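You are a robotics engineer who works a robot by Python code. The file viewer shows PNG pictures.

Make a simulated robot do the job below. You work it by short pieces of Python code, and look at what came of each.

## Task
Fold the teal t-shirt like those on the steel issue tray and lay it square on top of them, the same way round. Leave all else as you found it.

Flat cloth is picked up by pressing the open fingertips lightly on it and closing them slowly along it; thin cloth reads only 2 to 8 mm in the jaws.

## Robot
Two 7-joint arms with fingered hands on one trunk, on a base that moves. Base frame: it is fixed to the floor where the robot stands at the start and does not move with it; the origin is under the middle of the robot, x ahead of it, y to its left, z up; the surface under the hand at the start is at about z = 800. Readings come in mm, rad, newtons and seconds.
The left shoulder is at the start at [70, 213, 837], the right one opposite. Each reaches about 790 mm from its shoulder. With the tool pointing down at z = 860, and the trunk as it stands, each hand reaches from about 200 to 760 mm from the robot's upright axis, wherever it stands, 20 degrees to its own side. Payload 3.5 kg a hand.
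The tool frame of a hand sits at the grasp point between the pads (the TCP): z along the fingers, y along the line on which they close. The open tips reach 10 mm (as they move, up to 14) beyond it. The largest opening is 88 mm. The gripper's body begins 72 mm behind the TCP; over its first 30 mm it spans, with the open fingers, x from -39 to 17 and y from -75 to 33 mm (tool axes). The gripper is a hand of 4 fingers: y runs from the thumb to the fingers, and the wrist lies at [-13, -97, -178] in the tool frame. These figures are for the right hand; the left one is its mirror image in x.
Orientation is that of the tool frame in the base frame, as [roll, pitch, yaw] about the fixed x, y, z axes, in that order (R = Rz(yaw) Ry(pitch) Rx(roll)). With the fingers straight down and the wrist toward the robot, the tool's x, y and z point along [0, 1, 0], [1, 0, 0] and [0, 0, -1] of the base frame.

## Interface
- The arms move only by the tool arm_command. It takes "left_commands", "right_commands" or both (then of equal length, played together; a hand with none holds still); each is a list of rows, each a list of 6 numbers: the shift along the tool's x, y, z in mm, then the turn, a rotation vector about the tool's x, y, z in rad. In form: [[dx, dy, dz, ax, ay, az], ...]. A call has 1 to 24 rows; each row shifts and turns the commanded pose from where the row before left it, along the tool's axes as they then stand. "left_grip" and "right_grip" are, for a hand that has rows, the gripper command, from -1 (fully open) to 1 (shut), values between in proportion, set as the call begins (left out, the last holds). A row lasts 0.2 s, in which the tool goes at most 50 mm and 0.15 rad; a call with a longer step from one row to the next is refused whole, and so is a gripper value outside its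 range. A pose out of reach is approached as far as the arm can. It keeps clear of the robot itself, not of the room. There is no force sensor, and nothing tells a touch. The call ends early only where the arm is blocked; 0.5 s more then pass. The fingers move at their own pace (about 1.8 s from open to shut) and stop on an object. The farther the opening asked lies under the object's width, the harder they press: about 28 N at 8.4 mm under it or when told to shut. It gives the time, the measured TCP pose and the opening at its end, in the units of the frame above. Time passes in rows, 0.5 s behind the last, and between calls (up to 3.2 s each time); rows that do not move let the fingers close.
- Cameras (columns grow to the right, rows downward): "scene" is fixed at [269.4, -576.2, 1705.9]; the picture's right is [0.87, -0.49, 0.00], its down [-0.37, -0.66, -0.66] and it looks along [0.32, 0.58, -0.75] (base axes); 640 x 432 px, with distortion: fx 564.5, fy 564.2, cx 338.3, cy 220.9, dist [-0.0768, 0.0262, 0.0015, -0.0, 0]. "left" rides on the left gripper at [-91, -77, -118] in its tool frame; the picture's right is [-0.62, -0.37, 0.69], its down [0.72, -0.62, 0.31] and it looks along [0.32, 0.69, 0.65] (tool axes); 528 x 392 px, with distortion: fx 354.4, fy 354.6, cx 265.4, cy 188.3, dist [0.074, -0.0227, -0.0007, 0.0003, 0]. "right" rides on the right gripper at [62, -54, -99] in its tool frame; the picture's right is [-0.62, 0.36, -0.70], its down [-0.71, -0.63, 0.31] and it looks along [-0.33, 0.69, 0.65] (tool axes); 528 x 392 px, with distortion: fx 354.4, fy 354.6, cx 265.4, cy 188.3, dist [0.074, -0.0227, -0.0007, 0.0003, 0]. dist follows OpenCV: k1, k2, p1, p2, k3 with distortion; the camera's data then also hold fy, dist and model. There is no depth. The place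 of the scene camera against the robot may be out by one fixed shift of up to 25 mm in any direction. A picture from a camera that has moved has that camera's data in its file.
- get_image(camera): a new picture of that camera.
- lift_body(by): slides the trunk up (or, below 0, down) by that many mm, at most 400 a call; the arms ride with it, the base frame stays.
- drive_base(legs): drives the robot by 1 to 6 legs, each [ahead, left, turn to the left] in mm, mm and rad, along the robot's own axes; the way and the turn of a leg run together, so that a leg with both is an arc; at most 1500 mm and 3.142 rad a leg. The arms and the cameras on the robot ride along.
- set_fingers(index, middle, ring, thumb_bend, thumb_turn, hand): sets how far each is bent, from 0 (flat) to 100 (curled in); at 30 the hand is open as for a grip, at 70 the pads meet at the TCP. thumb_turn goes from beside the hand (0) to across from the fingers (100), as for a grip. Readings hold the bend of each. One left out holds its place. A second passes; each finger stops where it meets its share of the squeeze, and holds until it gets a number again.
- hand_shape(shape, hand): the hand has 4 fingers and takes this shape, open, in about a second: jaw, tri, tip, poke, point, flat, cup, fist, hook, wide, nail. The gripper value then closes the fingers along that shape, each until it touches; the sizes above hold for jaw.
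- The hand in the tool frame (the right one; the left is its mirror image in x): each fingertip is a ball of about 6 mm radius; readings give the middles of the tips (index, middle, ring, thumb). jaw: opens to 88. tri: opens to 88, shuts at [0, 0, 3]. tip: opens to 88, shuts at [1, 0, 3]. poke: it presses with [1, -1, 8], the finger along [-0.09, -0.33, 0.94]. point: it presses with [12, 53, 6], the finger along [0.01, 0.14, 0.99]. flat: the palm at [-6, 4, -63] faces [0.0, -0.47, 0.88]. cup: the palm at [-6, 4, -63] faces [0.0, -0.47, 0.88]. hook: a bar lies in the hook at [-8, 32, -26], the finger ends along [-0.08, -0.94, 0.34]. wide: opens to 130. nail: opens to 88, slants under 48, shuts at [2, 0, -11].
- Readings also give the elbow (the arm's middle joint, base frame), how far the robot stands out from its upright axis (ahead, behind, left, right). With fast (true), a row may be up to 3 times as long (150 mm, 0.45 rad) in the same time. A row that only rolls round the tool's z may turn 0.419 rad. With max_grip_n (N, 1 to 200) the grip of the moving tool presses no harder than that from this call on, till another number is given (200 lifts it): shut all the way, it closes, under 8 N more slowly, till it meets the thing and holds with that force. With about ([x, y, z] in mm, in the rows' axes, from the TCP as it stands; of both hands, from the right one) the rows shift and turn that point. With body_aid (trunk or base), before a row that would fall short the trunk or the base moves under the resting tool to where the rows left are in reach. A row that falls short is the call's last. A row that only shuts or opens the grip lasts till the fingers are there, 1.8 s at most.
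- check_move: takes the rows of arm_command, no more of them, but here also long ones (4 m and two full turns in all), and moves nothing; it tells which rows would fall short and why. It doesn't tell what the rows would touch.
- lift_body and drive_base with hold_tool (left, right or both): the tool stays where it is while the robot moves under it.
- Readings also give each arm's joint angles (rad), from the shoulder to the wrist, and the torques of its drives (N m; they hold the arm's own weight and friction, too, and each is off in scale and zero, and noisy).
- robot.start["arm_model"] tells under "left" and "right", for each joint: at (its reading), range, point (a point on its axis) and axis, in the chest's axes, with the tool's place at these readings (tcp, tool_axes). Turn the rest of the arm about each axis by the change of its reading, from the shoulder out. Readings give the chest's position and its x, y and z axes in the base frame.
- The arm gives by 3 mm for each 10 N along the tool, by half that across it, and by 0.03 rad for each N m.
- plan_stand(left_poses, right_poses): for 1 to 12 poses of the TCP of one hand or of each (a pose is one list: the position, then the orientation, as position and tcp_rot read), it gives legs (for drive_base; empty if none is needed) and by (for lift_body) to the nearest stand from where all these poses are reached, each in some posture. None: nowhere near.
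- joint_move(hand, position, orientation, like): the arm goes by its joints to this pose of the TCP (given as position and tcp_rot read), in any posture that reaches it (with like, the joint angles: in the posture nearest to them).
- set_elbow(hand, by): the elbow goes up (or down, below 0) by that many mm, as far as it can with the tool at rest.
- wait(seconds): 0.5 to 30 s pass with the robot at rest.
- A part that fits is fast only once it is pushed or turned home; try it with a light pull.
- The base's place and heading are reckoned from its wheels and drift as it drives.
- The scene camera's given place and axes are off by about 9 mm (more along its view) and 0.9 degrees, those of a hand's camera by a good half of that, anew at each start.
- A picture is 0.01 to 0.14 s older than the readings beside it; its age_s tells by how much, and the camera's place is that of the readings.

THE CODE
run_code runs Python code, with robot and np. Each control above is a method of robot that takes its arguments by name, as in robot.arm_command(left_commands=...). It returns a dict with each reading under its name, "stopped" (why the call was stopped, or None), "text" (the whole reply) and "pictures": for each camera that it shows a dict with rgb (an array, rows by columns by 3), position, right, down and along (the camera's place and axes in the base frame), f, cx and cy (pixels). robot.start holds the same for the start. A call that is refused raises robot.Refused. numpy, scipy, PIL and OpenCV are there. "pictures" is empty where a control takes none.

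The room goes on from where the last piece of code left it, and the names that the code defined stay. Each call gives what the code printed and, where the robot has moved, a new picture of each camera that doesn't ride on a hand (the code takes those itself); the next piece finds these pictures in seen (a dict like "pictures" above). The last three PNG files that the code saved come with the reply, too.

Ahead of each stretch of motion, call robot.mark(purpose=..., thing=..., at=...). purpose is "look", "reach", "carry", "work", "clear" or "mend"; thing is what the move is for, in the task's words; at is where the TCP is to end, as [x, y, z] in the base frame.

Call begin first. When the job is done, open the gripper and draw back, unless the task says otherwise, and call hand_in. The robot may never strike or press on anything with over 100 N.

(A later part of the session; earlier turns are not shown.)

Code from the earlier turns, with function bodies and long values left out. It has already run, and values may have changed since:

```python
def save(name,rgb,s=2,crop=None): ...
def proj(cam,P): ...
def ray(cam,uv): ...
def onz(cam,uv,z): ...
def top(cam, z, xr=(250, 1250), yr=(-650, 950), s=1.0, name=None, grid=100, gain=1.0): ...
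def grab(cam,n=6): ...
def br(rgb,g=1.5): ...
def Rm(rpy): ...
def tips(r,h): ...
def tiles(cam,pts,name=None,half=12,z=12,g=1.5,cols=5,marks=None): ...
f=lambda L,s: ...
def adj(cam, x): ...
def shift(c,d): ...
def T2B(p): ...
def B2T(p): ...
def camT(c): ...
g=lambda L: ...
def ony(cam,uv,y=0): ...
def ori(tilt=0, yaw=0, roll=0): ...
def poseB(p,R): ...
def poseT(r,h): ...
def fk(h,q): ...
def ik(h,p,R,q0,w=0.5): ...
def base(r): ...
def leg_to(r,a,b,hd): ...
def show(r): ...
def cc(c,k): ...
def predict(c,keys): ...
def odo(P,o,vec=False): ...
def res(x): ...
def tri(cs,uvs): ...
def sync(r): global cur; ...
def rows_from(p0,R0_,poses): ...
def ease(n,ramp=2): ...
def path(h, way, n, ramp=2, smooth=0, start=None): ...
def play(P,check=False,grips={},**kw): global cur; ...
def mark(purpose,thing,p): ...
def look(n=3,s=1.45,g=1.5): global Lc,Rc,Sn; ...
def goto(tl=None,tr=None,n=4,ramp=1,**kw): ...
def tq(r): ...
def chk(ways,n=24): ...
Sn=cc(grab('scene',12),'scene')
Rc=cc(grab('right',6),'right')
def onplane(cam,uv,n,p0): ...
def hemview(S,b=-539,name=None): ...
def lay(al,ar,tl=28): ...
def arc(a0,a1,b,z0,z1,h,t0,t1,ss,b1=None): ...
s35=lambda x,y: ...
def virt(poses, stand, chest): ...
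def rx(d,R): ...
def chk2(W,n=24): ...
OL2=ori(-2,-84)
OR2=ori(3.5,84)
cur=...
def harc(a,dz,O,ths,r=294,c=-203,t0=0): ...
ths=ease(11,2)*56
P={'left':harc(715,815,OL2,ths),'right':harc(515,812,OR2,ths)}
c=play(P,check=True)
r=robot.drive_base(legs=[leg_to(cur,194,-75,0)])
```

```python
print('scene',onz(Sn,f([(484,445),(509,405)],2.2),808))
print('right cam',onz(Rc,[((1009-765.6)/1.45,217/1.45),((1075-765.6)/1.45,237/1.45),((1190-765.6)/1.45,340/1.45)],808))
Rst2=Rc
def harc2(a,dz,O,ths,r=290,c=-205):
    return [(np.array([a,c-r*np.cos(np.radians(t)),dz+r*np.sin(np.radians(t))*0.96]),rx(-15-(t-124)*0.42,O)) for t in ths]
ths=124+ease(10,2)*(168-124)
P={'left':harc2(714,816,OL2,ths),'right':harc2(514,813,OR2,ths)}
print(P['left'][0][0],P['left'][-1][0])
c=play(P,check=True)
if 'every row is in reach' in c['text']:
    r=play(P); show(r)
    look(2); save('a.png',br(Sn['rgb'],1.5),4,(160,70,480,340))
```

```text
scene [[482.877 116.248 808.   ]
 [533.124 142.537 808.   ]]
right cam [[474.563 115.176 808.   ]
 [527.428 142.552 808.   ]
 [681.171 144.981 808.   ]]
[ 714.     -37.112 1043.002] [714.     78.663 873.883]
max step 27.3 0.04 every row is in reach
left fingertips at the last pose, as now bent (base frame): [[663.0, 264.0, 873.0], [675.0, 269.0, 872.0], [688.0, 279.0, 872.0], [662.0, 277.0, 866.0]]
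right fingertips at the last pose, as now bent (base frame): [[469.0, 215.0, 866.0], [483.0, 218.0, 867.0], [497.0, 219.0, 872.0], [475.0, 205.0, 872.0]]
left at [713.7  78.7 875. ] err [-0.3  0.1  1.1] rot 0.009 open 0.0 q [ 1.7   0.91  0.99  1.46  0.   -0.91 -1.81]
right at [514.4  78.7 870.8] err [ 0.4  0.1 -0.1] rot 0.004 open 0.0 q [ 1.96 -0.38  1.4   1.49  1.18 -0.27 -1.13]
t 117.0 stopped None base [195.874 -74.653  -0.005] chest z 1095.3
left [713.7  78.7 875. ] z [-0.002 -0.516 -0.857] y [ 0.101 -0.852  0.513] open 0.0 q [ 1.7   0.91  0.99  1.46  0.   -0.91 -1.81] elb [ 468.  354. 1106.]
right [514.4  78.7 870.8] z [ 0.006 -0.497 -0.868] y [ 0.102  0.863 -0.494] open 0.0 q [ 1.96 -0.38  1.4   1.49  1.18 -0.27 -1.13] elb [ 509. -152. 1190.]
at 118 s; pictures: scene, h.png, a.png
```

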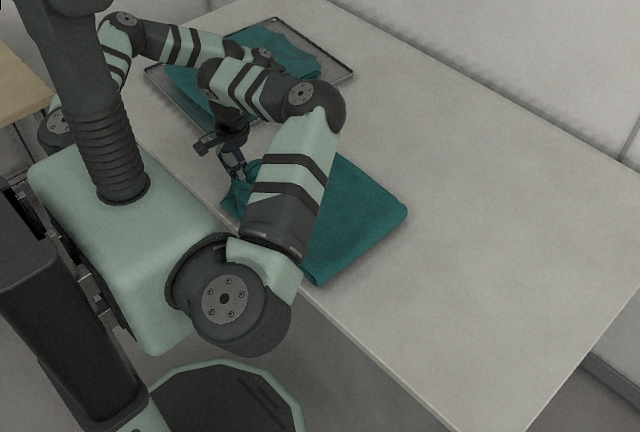

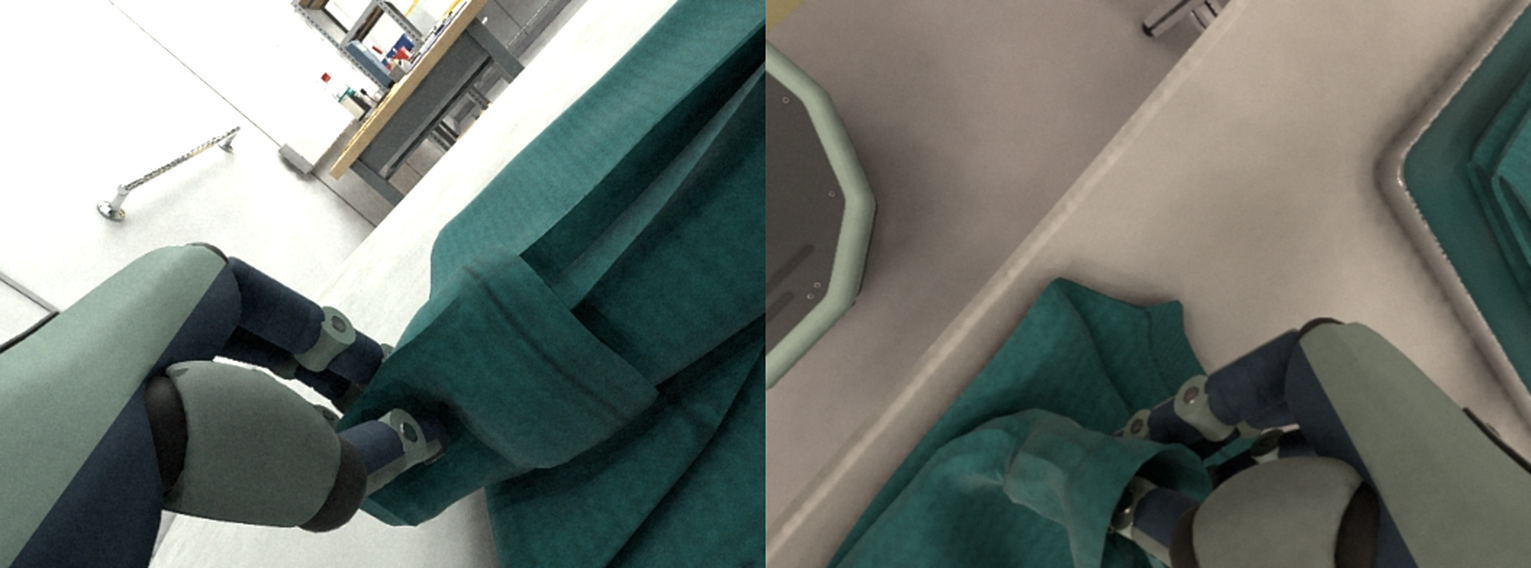

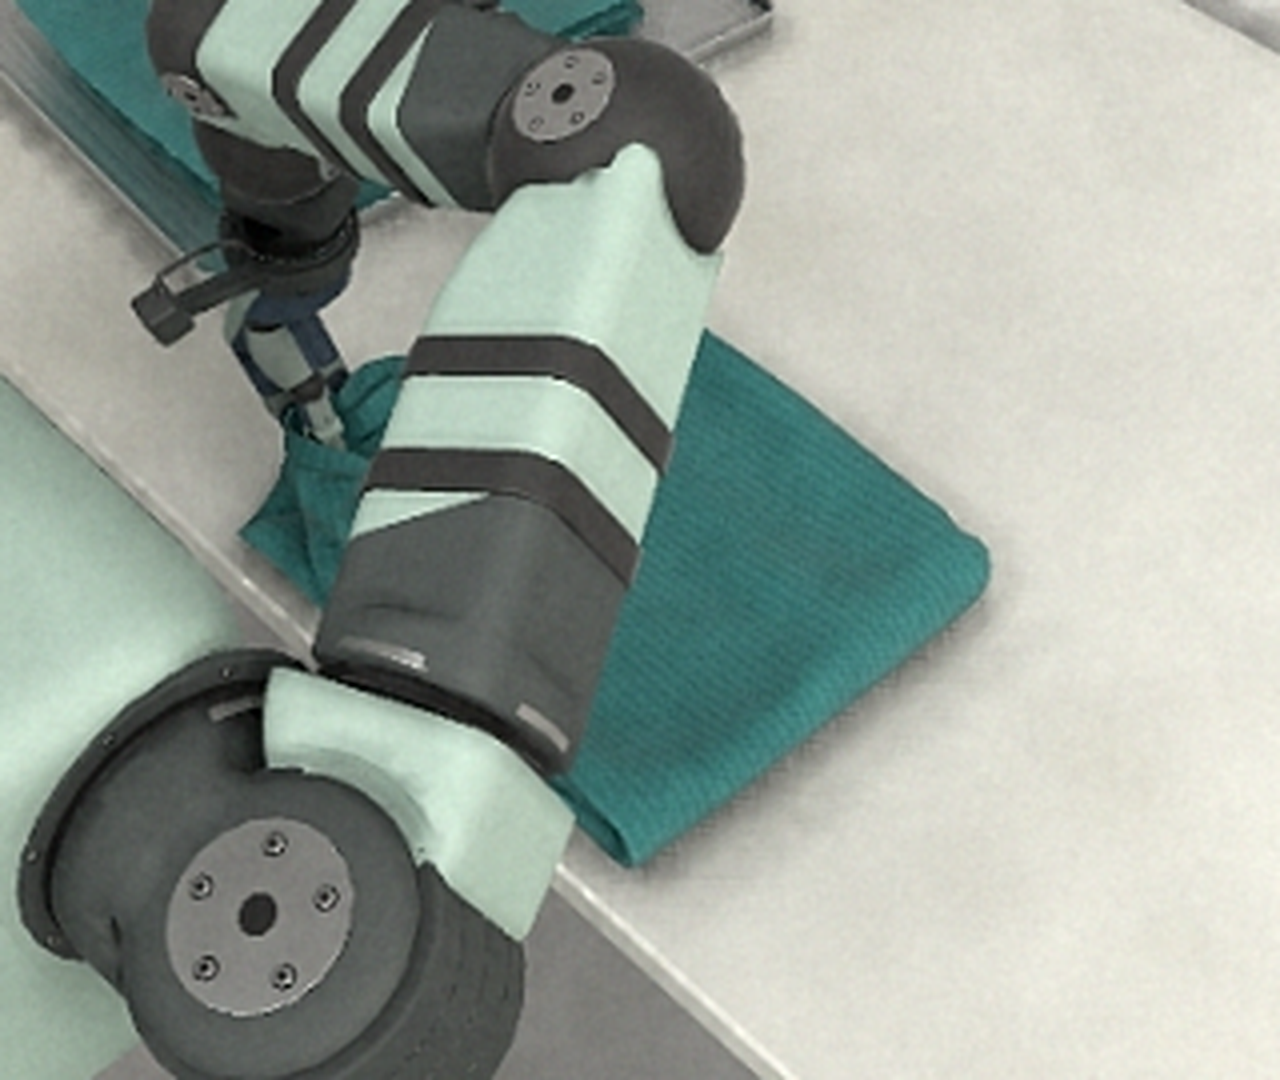

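```python
top(Sn,815,xr=(430,850),yr=(-300,220),s=2.2,gain=1.7,grid=50,name='a.png')
s4=lambda x,y:(160+(x+.5)/4-.5,70+(y+.5)/4-.5)
for z in (806,815): print(z,onz(Sn,[s4(242,535),s4(635,866),s4(800,735),s4(985,590)],z).round(0).tolist())
print('right cam',onz(Rc,[((1059-765.6)/1.45,278/1.45),((1180-765.6)/1.45,302/1.45)],808))
```

```text
806 [[482.0, 114.0, 806.0], [490.0, -184.0, 806.0], [602.0, -184.0, 806.0], [740.0, -184.0, 806.0]]
815 [[478.0, 107.0, 815.0], [486.0, -188.0, 815.0], [597.0, -188.0, 815.0], [733.0, -189.0, 815.0]]
right cam [[474.281 116.078 808.   ]
 [525.477 144.531 808.   ]]
at 118 s; pictures: a.png
```

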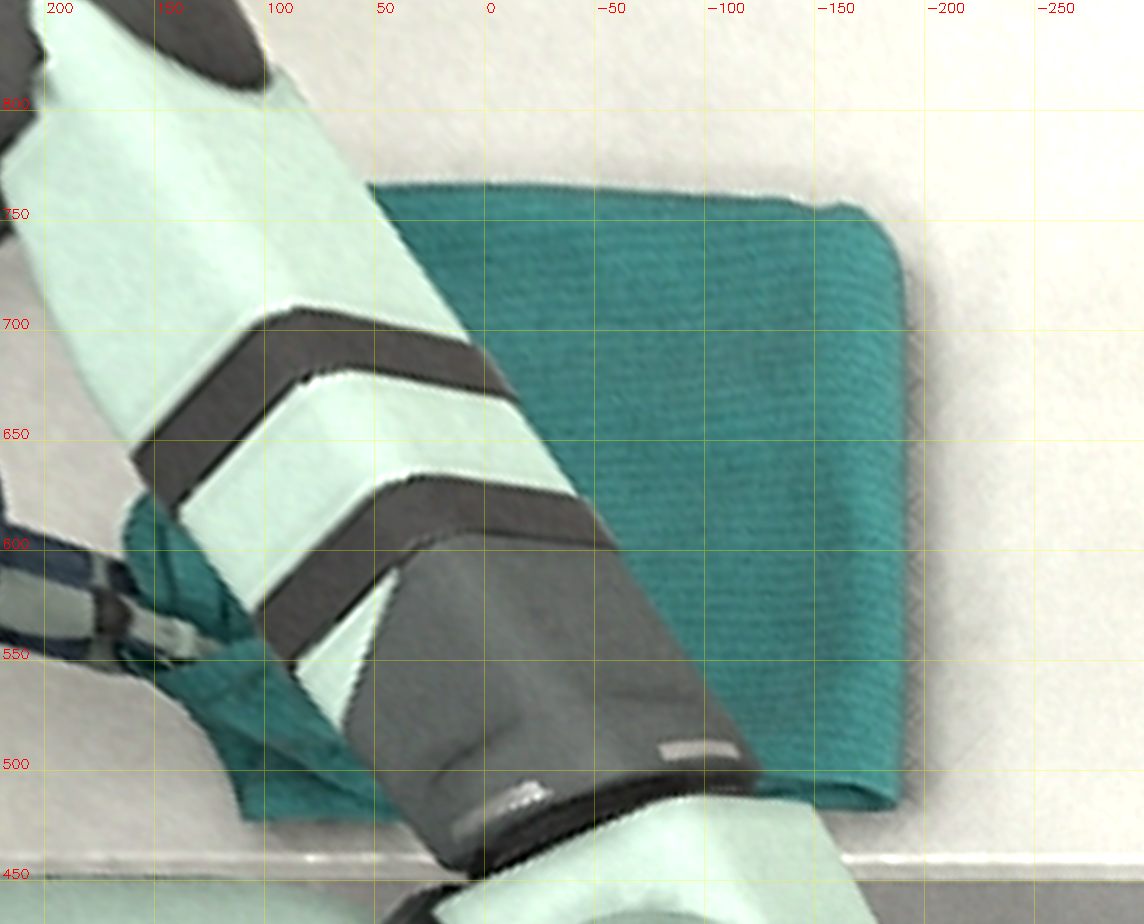

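```python
def nose():
    im=top(Sn,815,xr=(500,720),yr=(-260,-120),s=2,grid=0).astype(float)
    t=(im[...,1]-im[...,0])>18
    out=[]
    for a in (520,570,620,670,700):
        row=t[int((720-a)*2)]; idx=np.where(row)[0]; out.append(-120-idx.max()/2 if len(idx) else None)
    return out
print(nose())
r=goto(([713,8,962],rx(-26,OL2)),([513,8,959],rx(-26,OR2)),n=6,ramp=2)
look(2); print(nose()); save('a.png',br(Sn['rgb'],1.5),4,(160,70,480,340))
```

```text
[np.float64(-190.0), np.float64(-191.0), np.float64(-191.0), np.float64(-190.5), np.float64(-190.5)]
left at [713.    8.  962.8] err [ 0.  -0.   0.8] rot 0.002 open 0.0 q [ 1.94  0.8   1.07  1.61  0.23 -0.74 -1.66]
right at [512.3   7.4 959.5] err [-0.7 -0.6  0.5] rot 0.004 open 0.0 q [ 2.1   0.01  1.57  1.89  1.17 -0.34 -1.03]
[np.float64(-190.0), np.float64(-191.5), np.float64(-192.0), np.float64(-191.5), np.float64(-191.0)]
at 121 s; pictures: scene, h.png, a.png
```

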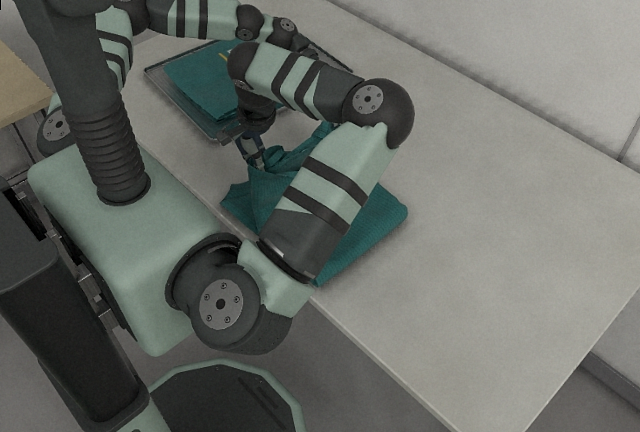

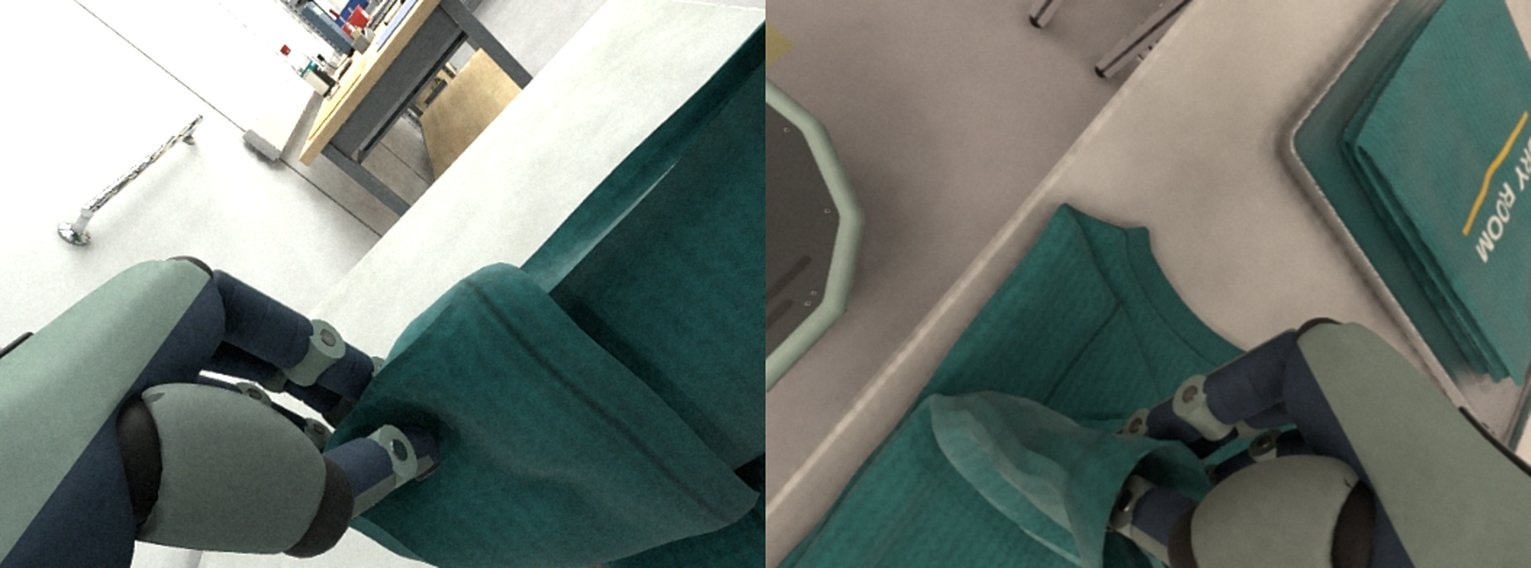

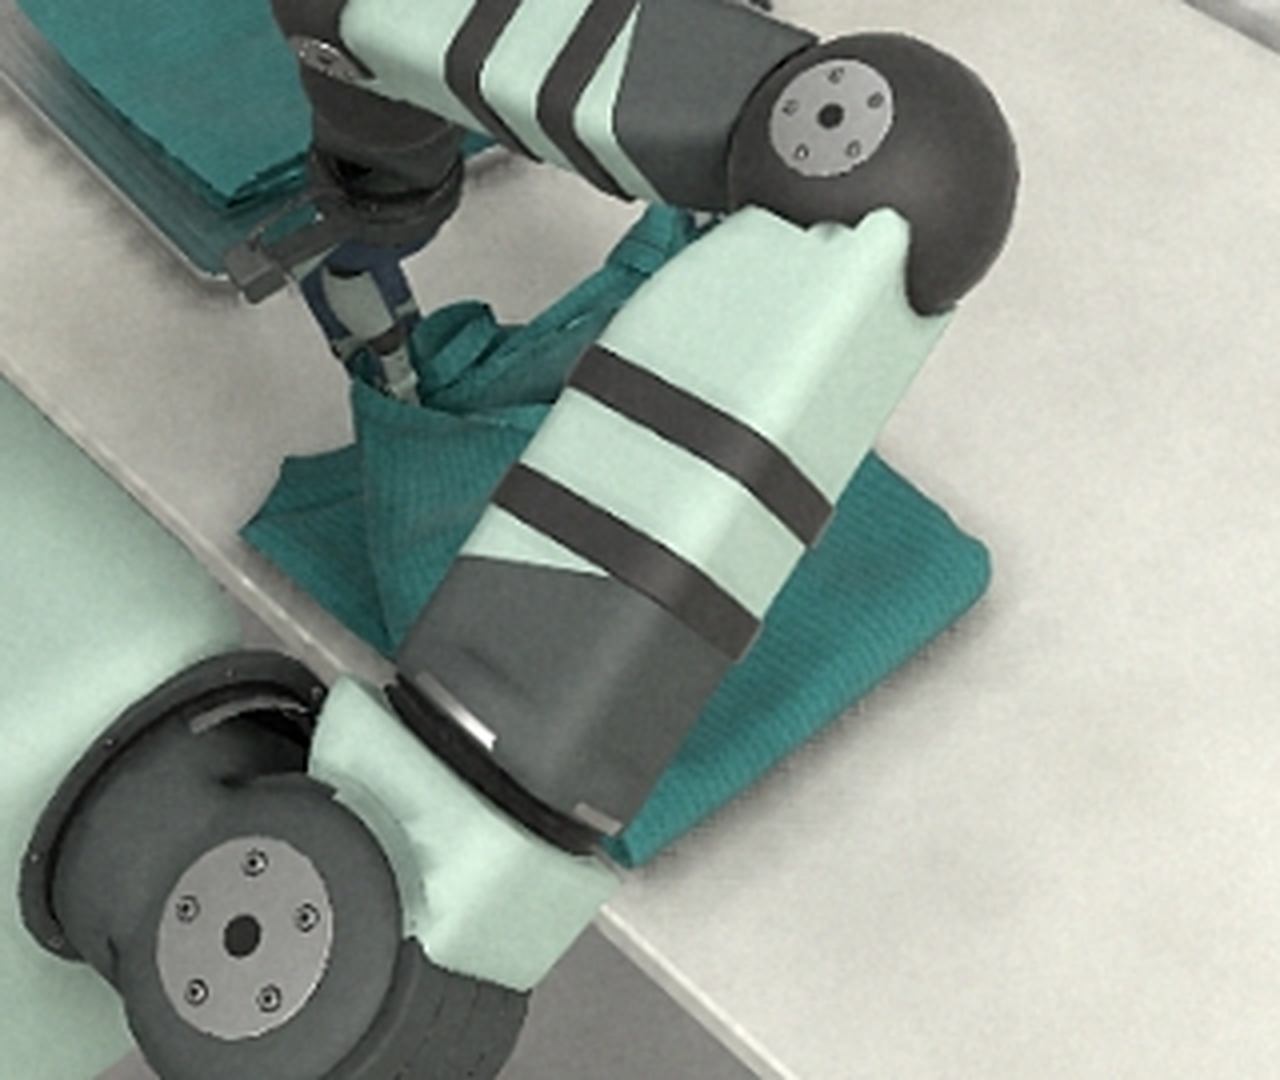

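```python
mark('mend','teal t-shirt hem',[713,50,850])
P={'left':path('left',[([714,-100,1040],rx(-18,OL2)),([714,-215,1055],rx(-12,OL2))],9,smooth=50),
   'right':path('right',[([514,-100,1037],rx(-18,OR2)),([514,-215,1052],rx(-12,OR2))],9,smooth=50)}
c=play(P,check=True)
if 'every row is in reach' in c['text']:
    r=play(P); look(2); save('a.png',br(Sn['rgb'],1.5),4,(160,70,480,340))
    top(Sn,815,xr=(430,850),yr=(-340,220),s=2,gain=1.7,grid=50,name='b.png')
```

```text
max step 35.6 0.037 every row is in reach
left fingertips at the last pose, as now bent (base frame): [[742.0, -18.0, 1052.0], [755.0, -12.0, 1052.0], [767.0, -4.0, 1054.0], [740.0, -4.0, 1052.0]]
right fingertips at the last pose, as now bent (base frame): [[548.0, -66.0, 1048.0], [561.0, -64.0, 1048.0], [577.0, -65.0, 1052.0], [554.0, -77.0, 1050.0]]
left at [ 713.7 -216.1 1055.4] err [-0.3 -1.1  0.4] rot 0.005 open 0.0 q [ 2.13  0.07  1.19  1.2   0.41 -0.7  -1.28]
right at [ 513.5 -216.  1051.8] err [-0.5 -1.  -0.2] rot 0.005 open 0.0 q [ 2.25  0.98  1.68  2.28  1.21 -0.72 -1.39]
at 124 s; pictures: scene, h.png, a.png, b.png
```

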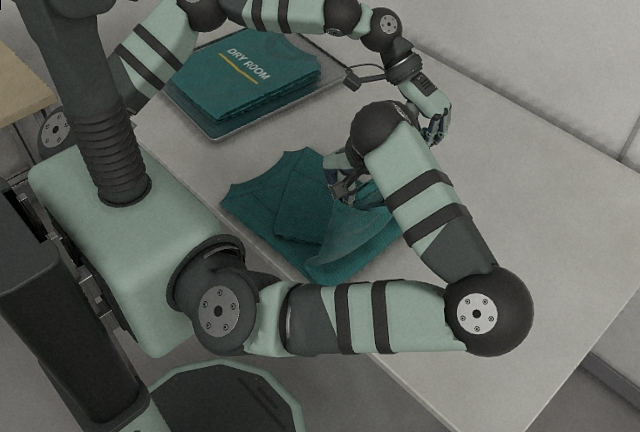

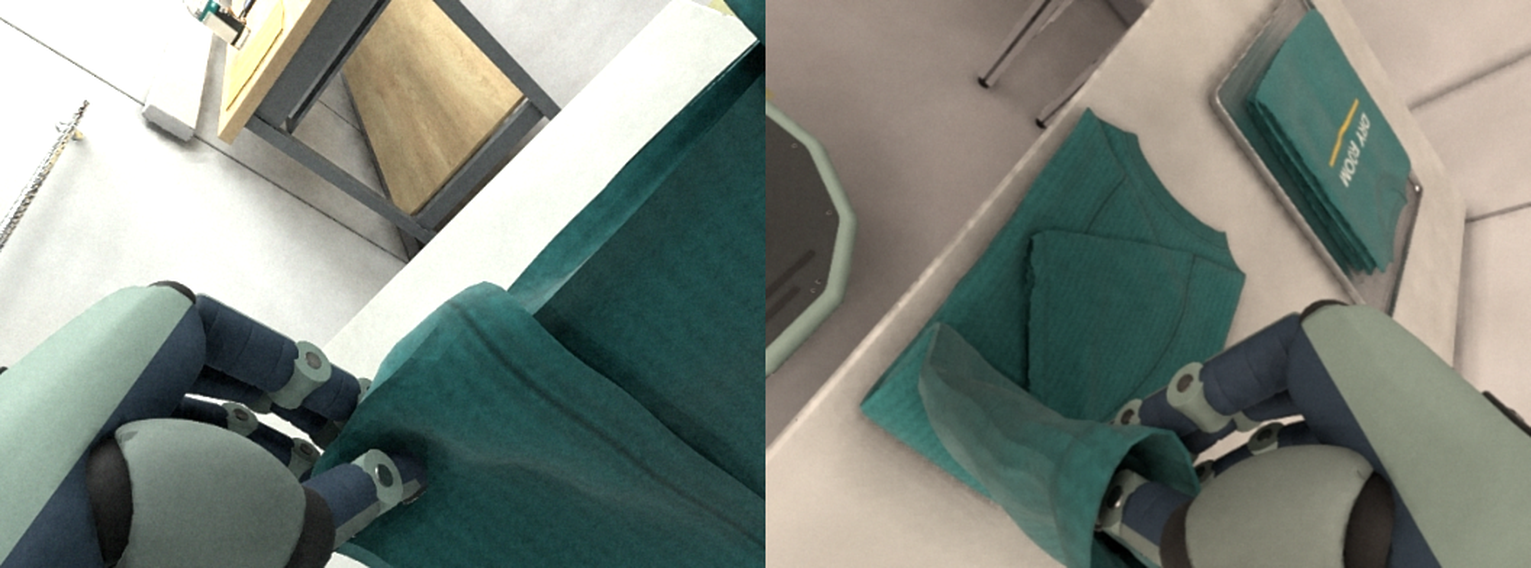

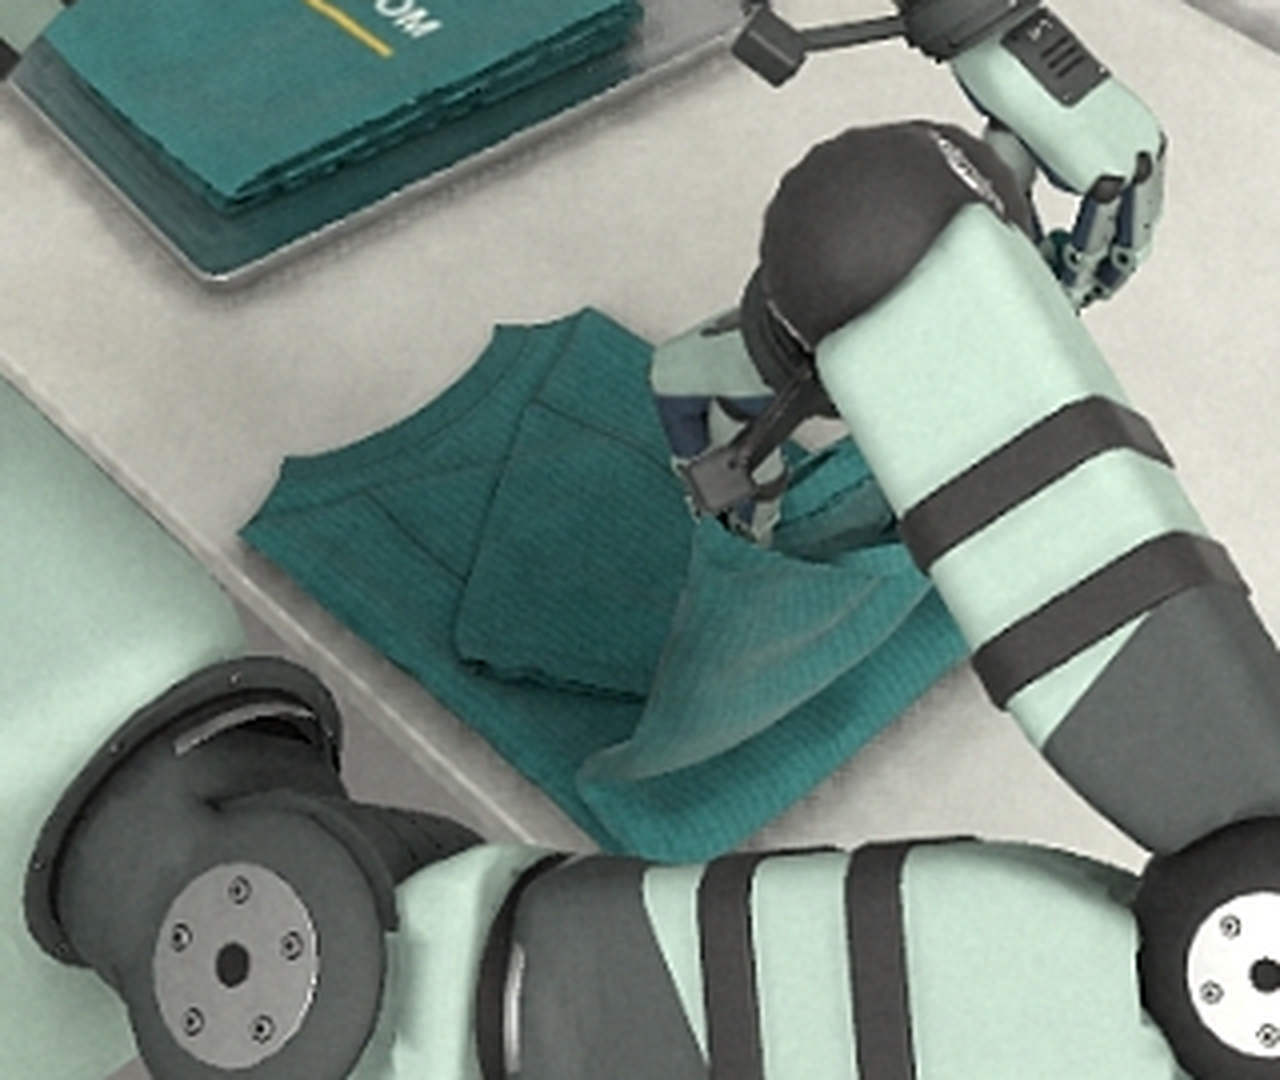

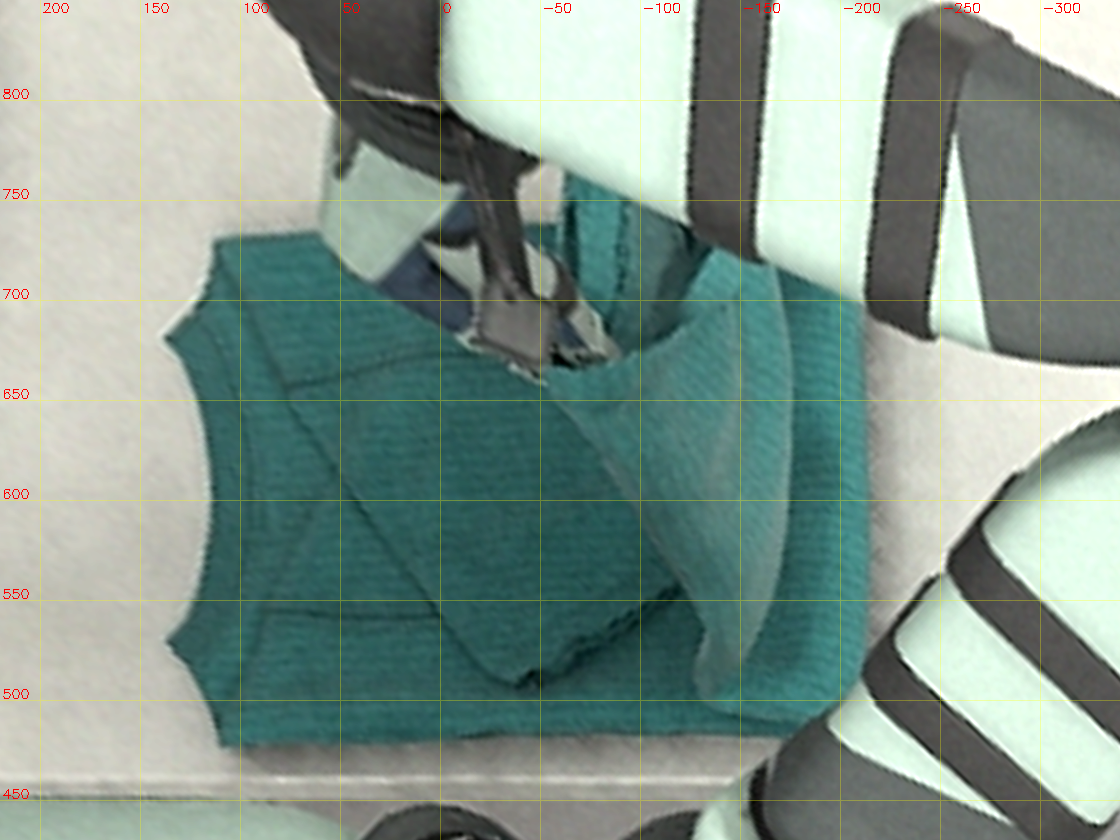

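```python
mark('work','teal t-shirt hem',[713,50,850])
def harc3(a,dz,O,ths,r=254,c=-205):
    return [(np.array([a,c-r*np.cos(np.radians(t)),dz+r*np.sin(np.radians(t))*0.95]),rx(-12-(t-88)*0.29,O)) for t in ths]
ths=88+ease(11,2)*(168-88)
P={'left':harc3(712,815,OL2,ths),'right':harc3(510,812,OR2,ths)}
c=play(P,check=True)
if 'every row is in reach' in c['text']:
    r=play(P); look(2); print(nose()); save('a.png',br(Sn['rgb'],1.5),4,(160,70,480,340))
    top(Sn,815,xr=(430,850),yr=(-340,220),s=2,gain=1.7,grid=50,name='b.png')
```

```text
max step 39.3 0.045 every row is in reach
left fingertips at the last pose, as now bent (base frame): [[670.0, 229.0, 864.0], [683.0, 235.0, 863.0], [695.0, 244.0, 863.0], [669.0, 242.0, 857.0]]
right fingertips at the last pose, as now bent (base frame): [[474.0, 181.0, 857.0], [489.0, 182.0, 858.0], [503.0, 184.0, 863.0], [481.0, 171.0, 865.0]]
left at [711.8  42.6 866.1] err [-0.2 -0.8  0.9] rot 0.005 open 0.0 q [ 1.63  0.86  1.04  1.48 -0.04 -0.83 -1.8 ]
right at [510.2  42.7 863. ] err [ 0.2 -0.8  0.8] rot 0.005 open 0.0 q [ 2.01 -0.31  1.33  1.66  1.09 -0.28 -1.04]
[np.float64(-206.5), np.float64(-208.0), np.float64(-207.5), np.float64(-206.0), np.float64(-204.5)]
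at 128 s; pictures: scene, h.png, a.png, b.png
```

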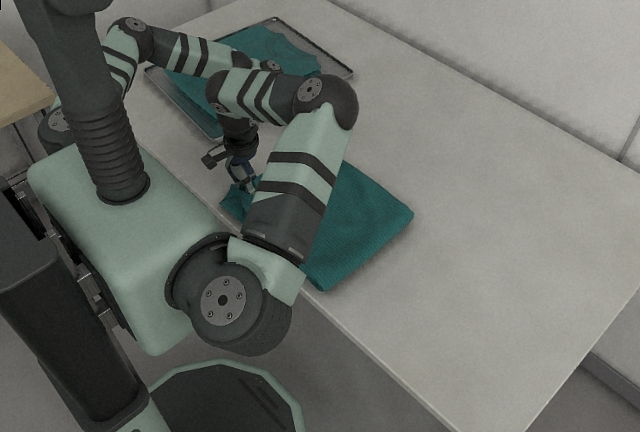

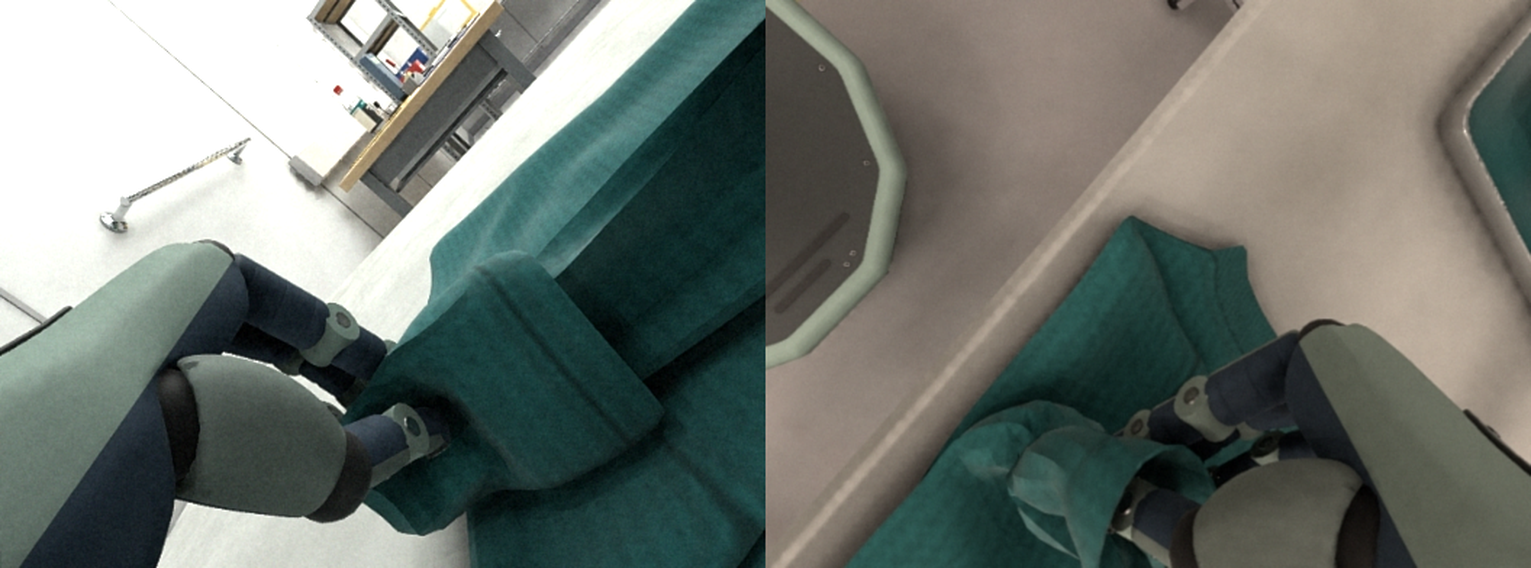

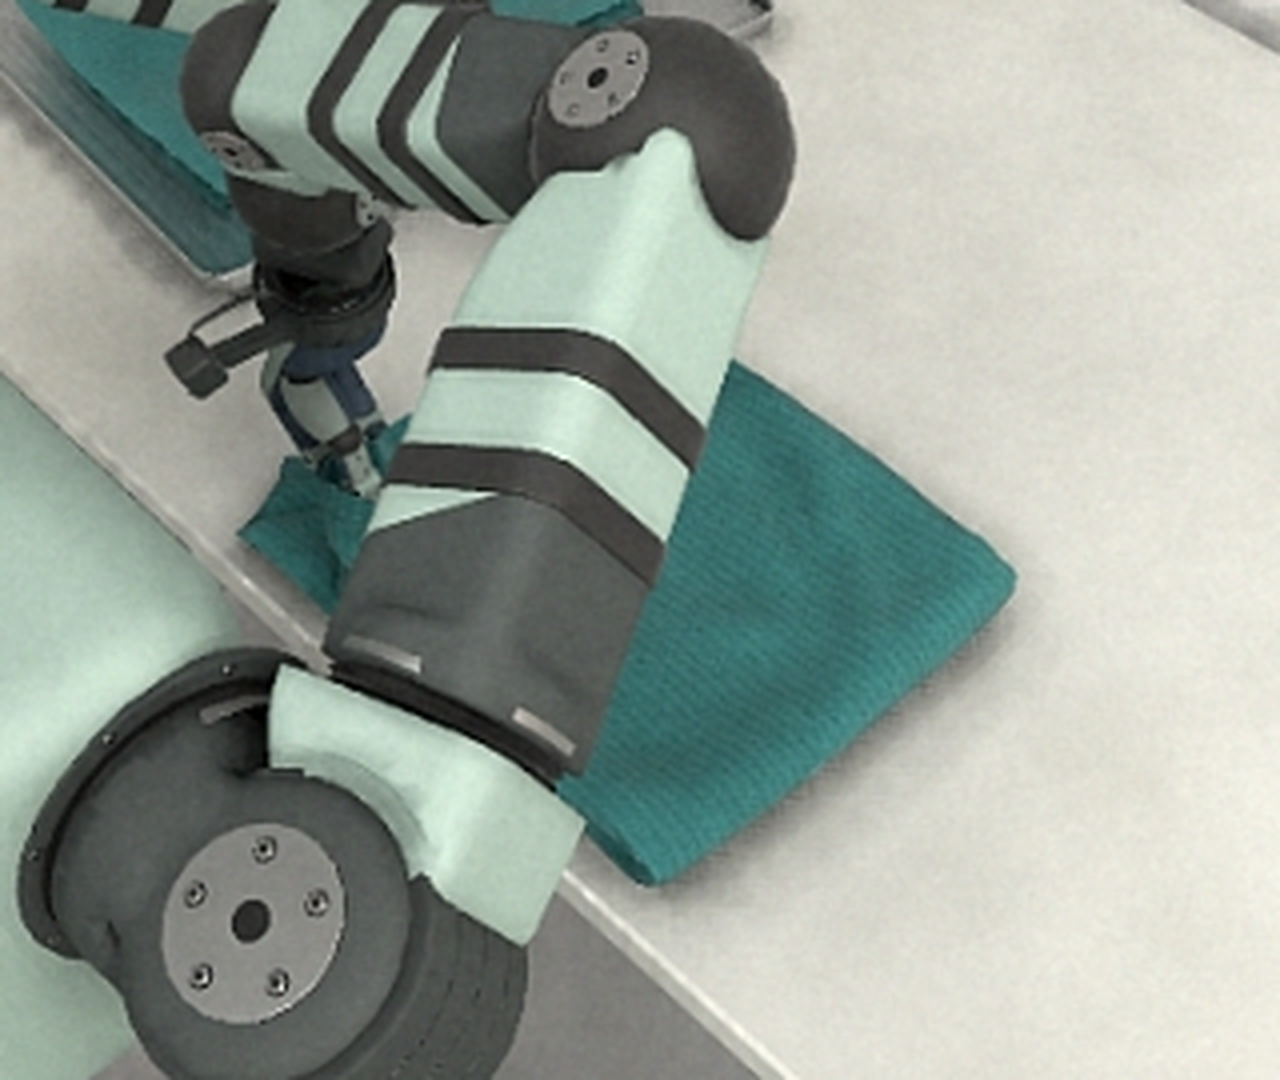

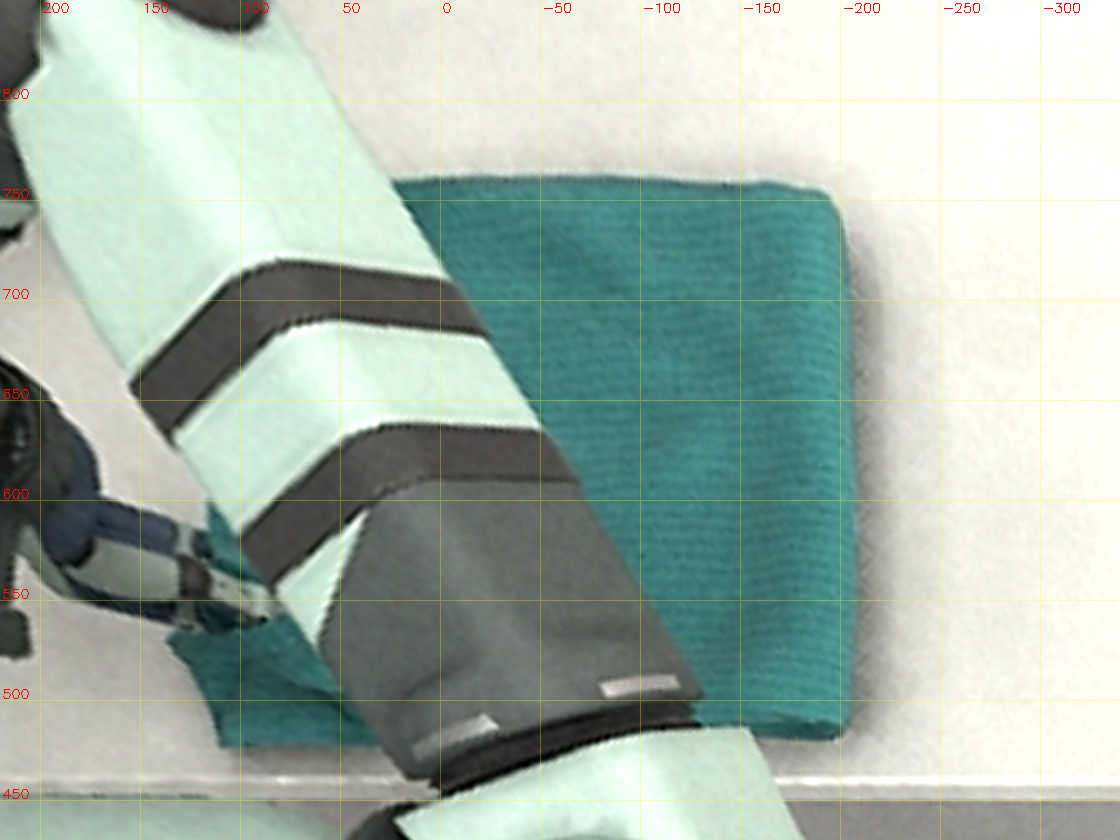

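```python
P={'left':path('left',[([711,66,854],rx(-47,OL2))],4,1),'right':path('right',[([508,66,853],rx(-50,OR2))],4,1)}
c=play(P,check=True)
if 'every row is in reach' in c['text']:
    r=play(P); look(2); print(nose()); save('a.png',br(Sn['rgb'],1.5),4,(160,70,480,340))
```

```text
max step 8.4 0.086 right hand would fall short: row 2, 3, 4 (row 2: the arm would meet the robot's body; short by 7.0 mm and 0.07 rad; no clear posture reaches the last pose from here; it does with the base 0.0 mm ahead and 100.0 to the left; it does with the tool turned by [0.157, 0.157, -0.122] rad about the base axes; with body_aid the robot looks for a place from which the rows are in reach)
left fingertips at the last pose, as now bent (base frame): [[663.0, 250.0, 854.0], [676.0, 256.0, 852.0], [688.0, 265.0, 851.0], [662.0, 262.0, 845.0]]
right fingertips at the last pose, as now bent (base frame): [[467.0, 199.0, 848.0], [481.0, 202.0, 849.0], [495.0, 205.0, 856.0], [473.0, 192.0, 857.0]]
at 132 s; pictures: scene
```

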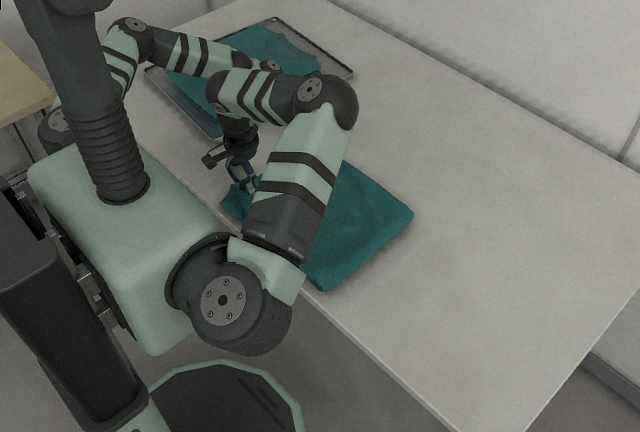

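```python
r=robot.drive_base(legs=[[0,140,0]],hold_tool='both'); show(r); sync(r)
P={'left':path('left',[([711,66,854],rx(-47,OL2))],4,1),'right':path('right',[([508,66,853],rx(-52,OR2))],4,1)}
c=play(P,check=True)
if 'every row is in reach' in c['text']:
    r=play(P); show(r); look(2); print(nose()); save('a.png',br(Sn['rgb'],1.5),4,(160,70,480,340))
```

```text
t 138.8 stopped None base [197.665  63.894  -0.005] chest z 1096.1
left [711.8  42.2 865.6] z [ 0.001 -0.546 -0.838] y [ 0.1   -0.833  0.544] open 0.0 q [ 1.57  0.59  1.14  1.51 -0.04 -0.54 -1.71] elb [ 526.  418. 1083.]
right [509.8  42.6 863.1] z [ 0.006 -0.525 -0.851] y [ 0.108  0.846 -0.521] open 0.0 q [ 2.02  0.14  1.29  2.17  1.1  -0.15 -1.03] elb [ 534. -163. 1218.]
max step 8.8 0.098 every row is in reach
left fingertips at the last pose, as now bent (base frame): [[663.0, 251.0, 853.0], [676.0, 256.0, 851.0], [688.0, 266.0, 850.0], [662.0, 263.0, 845.0]]
right fingertips at the last pose, as now bent (base frame): [[466.0, 200.0, 847.0], [481.0, 203.0, 849.0], [494.0, 206.0, 855.0], [472.0, 193.0, 857.0]]
left at [710.2  66.8 854. ] err [-0.8  0.8 -0. ] rot 0.006 open 0.0 q [ 1.38  0.66  1.2   1.44 -0.24 -0.69 -1.73]
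right at [507.8  66.3 853.1] err [-0.2  0.3  0.1] rot 0.003 open 0.0 q [ 2.04 -0.22  1.23  1.88  1.23 -0.34 -1.04]
t 140.4 stopped None base [197.611  63.701  -0.005] chest z 1096.3
left [710.2  66.8 854. ] z [ 0.002 -0.706 -0.709] y [ 0.104 -0.705  0.702] open 0.0 q [ 1.38  0.66  1.2   1.44 -0.24 -0.69 -1.73] elb [ 510.  436. 1040.]
right [507.8  66.3 853.1] z [ 0.005 -0.748 -0.664] y [ 0.105  0.661 -0.743] open 0.0 q [ 2.04 -0.22  1.23  1.88  1.23 -0.34 -1.04] elb [ 520.  -59. 1216.]
[np.float64(-206.5), np.float64(-207.5), np.float64(-207.0), np.float64(-205.5), np.float64(-204.0)]
at 142 s; pictures: scene, h.png, a.png
```

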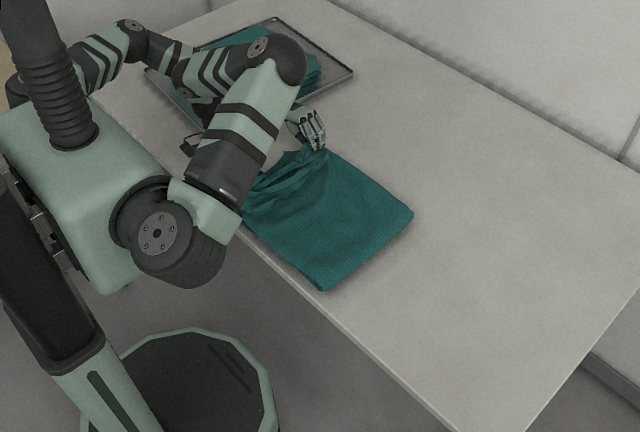

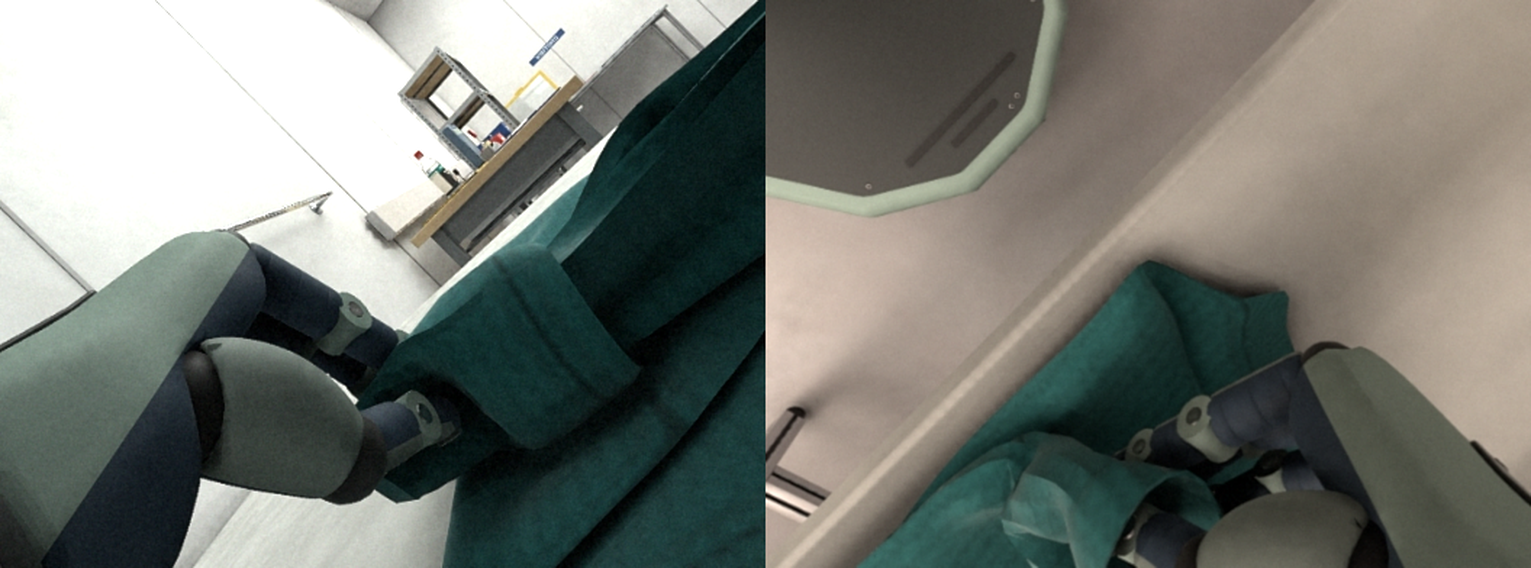

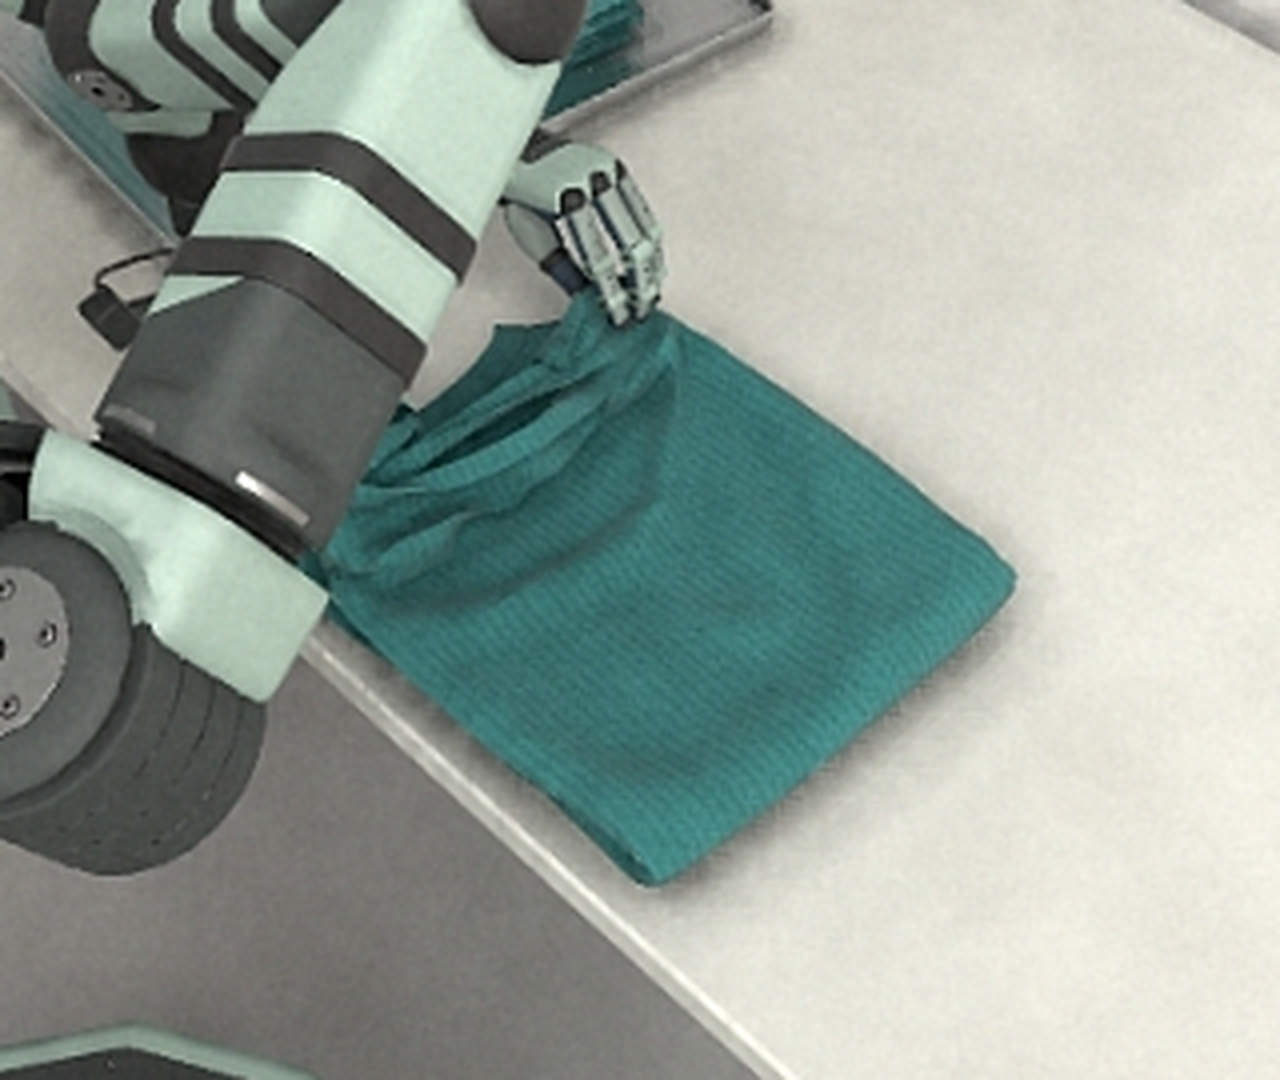

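```python
r=goto([712,81,851],[506,81,850],n=2); look(2); print(nose()); s1=Sn['rgb'].copy()
mark('clear','teal t-shirt hem',[712,135,900])
r=goto([712,84,853],[506,84,854],n=2,grips={'left':0.35,'right':0.35})
P={'left':path('left',[([712,118,860],rx(-45,OL2)),([712,135,915],rx(-30,OL2))],6,smooth=15),'right':path('right',[([506,118,864],rx(-48,OR2)),([506,128,915],rx(-28,OR2))],6,smooth=15)}
c=play(P,check=True)
if 'every row is in reach' in c['text']:
    r=play(P)
look(2); print(nose()); save('a.png',br(np.hstack([s1[110:310,210:430],Sn['rgb'][110:310,210:430]]),1.6),3.6)
```

```text
left at [711.6  81.  850.7] err [-0.4 -0.  -0.3] rot 0.006 open 0.0 q [ 1.38  0.68  1.19  1.42 -0.25 -0.72 -1.74]
right at [505.9  81.  849.7] err [-0.1  0.  -0.3] rot 0.004 open 0.0 q [ 2.04 -0.27  1.23  1.82  1.23 -0.35 -1.04]
[np.float64(-204.0), np.float64(-205.0), np.float64(-204.0), np.float64(-201.0), np.float64(-199.5)]
left at [711.9  84.8 852.8] err [-0.1  0.8 -0.2] rot 0.007 open 27.9 q [ 1.39  0.69  1.19  1.43 -0.25 -0.73 -1.73]
right at [505.9  84.4 853.6] err [-0.1  0.4 -0.4] rot 0.004 open 26.6 q [ 2.05 -0.28  1.24  1.81  1.23 -0.37 -1.04]
max step 24.3 0.114 every row is in reach
left fingertips at the last pose, as now bent (base frame): [[651.0, 302.0, 922.0], [664.0, 309.0, 921.0], [676.0, 315.0, 923.0], [641.0, 341.0, 902.0]]
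right fingertips at the last pose, as now bent (base frame): [[444.0, 278.0, 903.0], [458.0, 280.0, 904.0], [471.0, 284.0, 907.0], [455.0, 241.0, 922.0]]
left at [712.2 135.6 914.5] err [ 0.2  0.6 -0.5] rot 0.006 open 29.5 q [ 1.8   0.79  1.03  1.6   0.07 -0.69 -1.69]
right at [505.8 128.3 914.8] err [-0.2  0.3 -0.2] rot 0.002 open 30.2 q [ 2.06  0.01  1.46  1.99  1.1  -0.25 -0.99]
[np.float64(-205.0), np.float64(-205.5), np.float64(-204.5), np.float64(-202.0), np.float64(-200.5)]
at 150 s; pictures: scene, h.png, a.png
```

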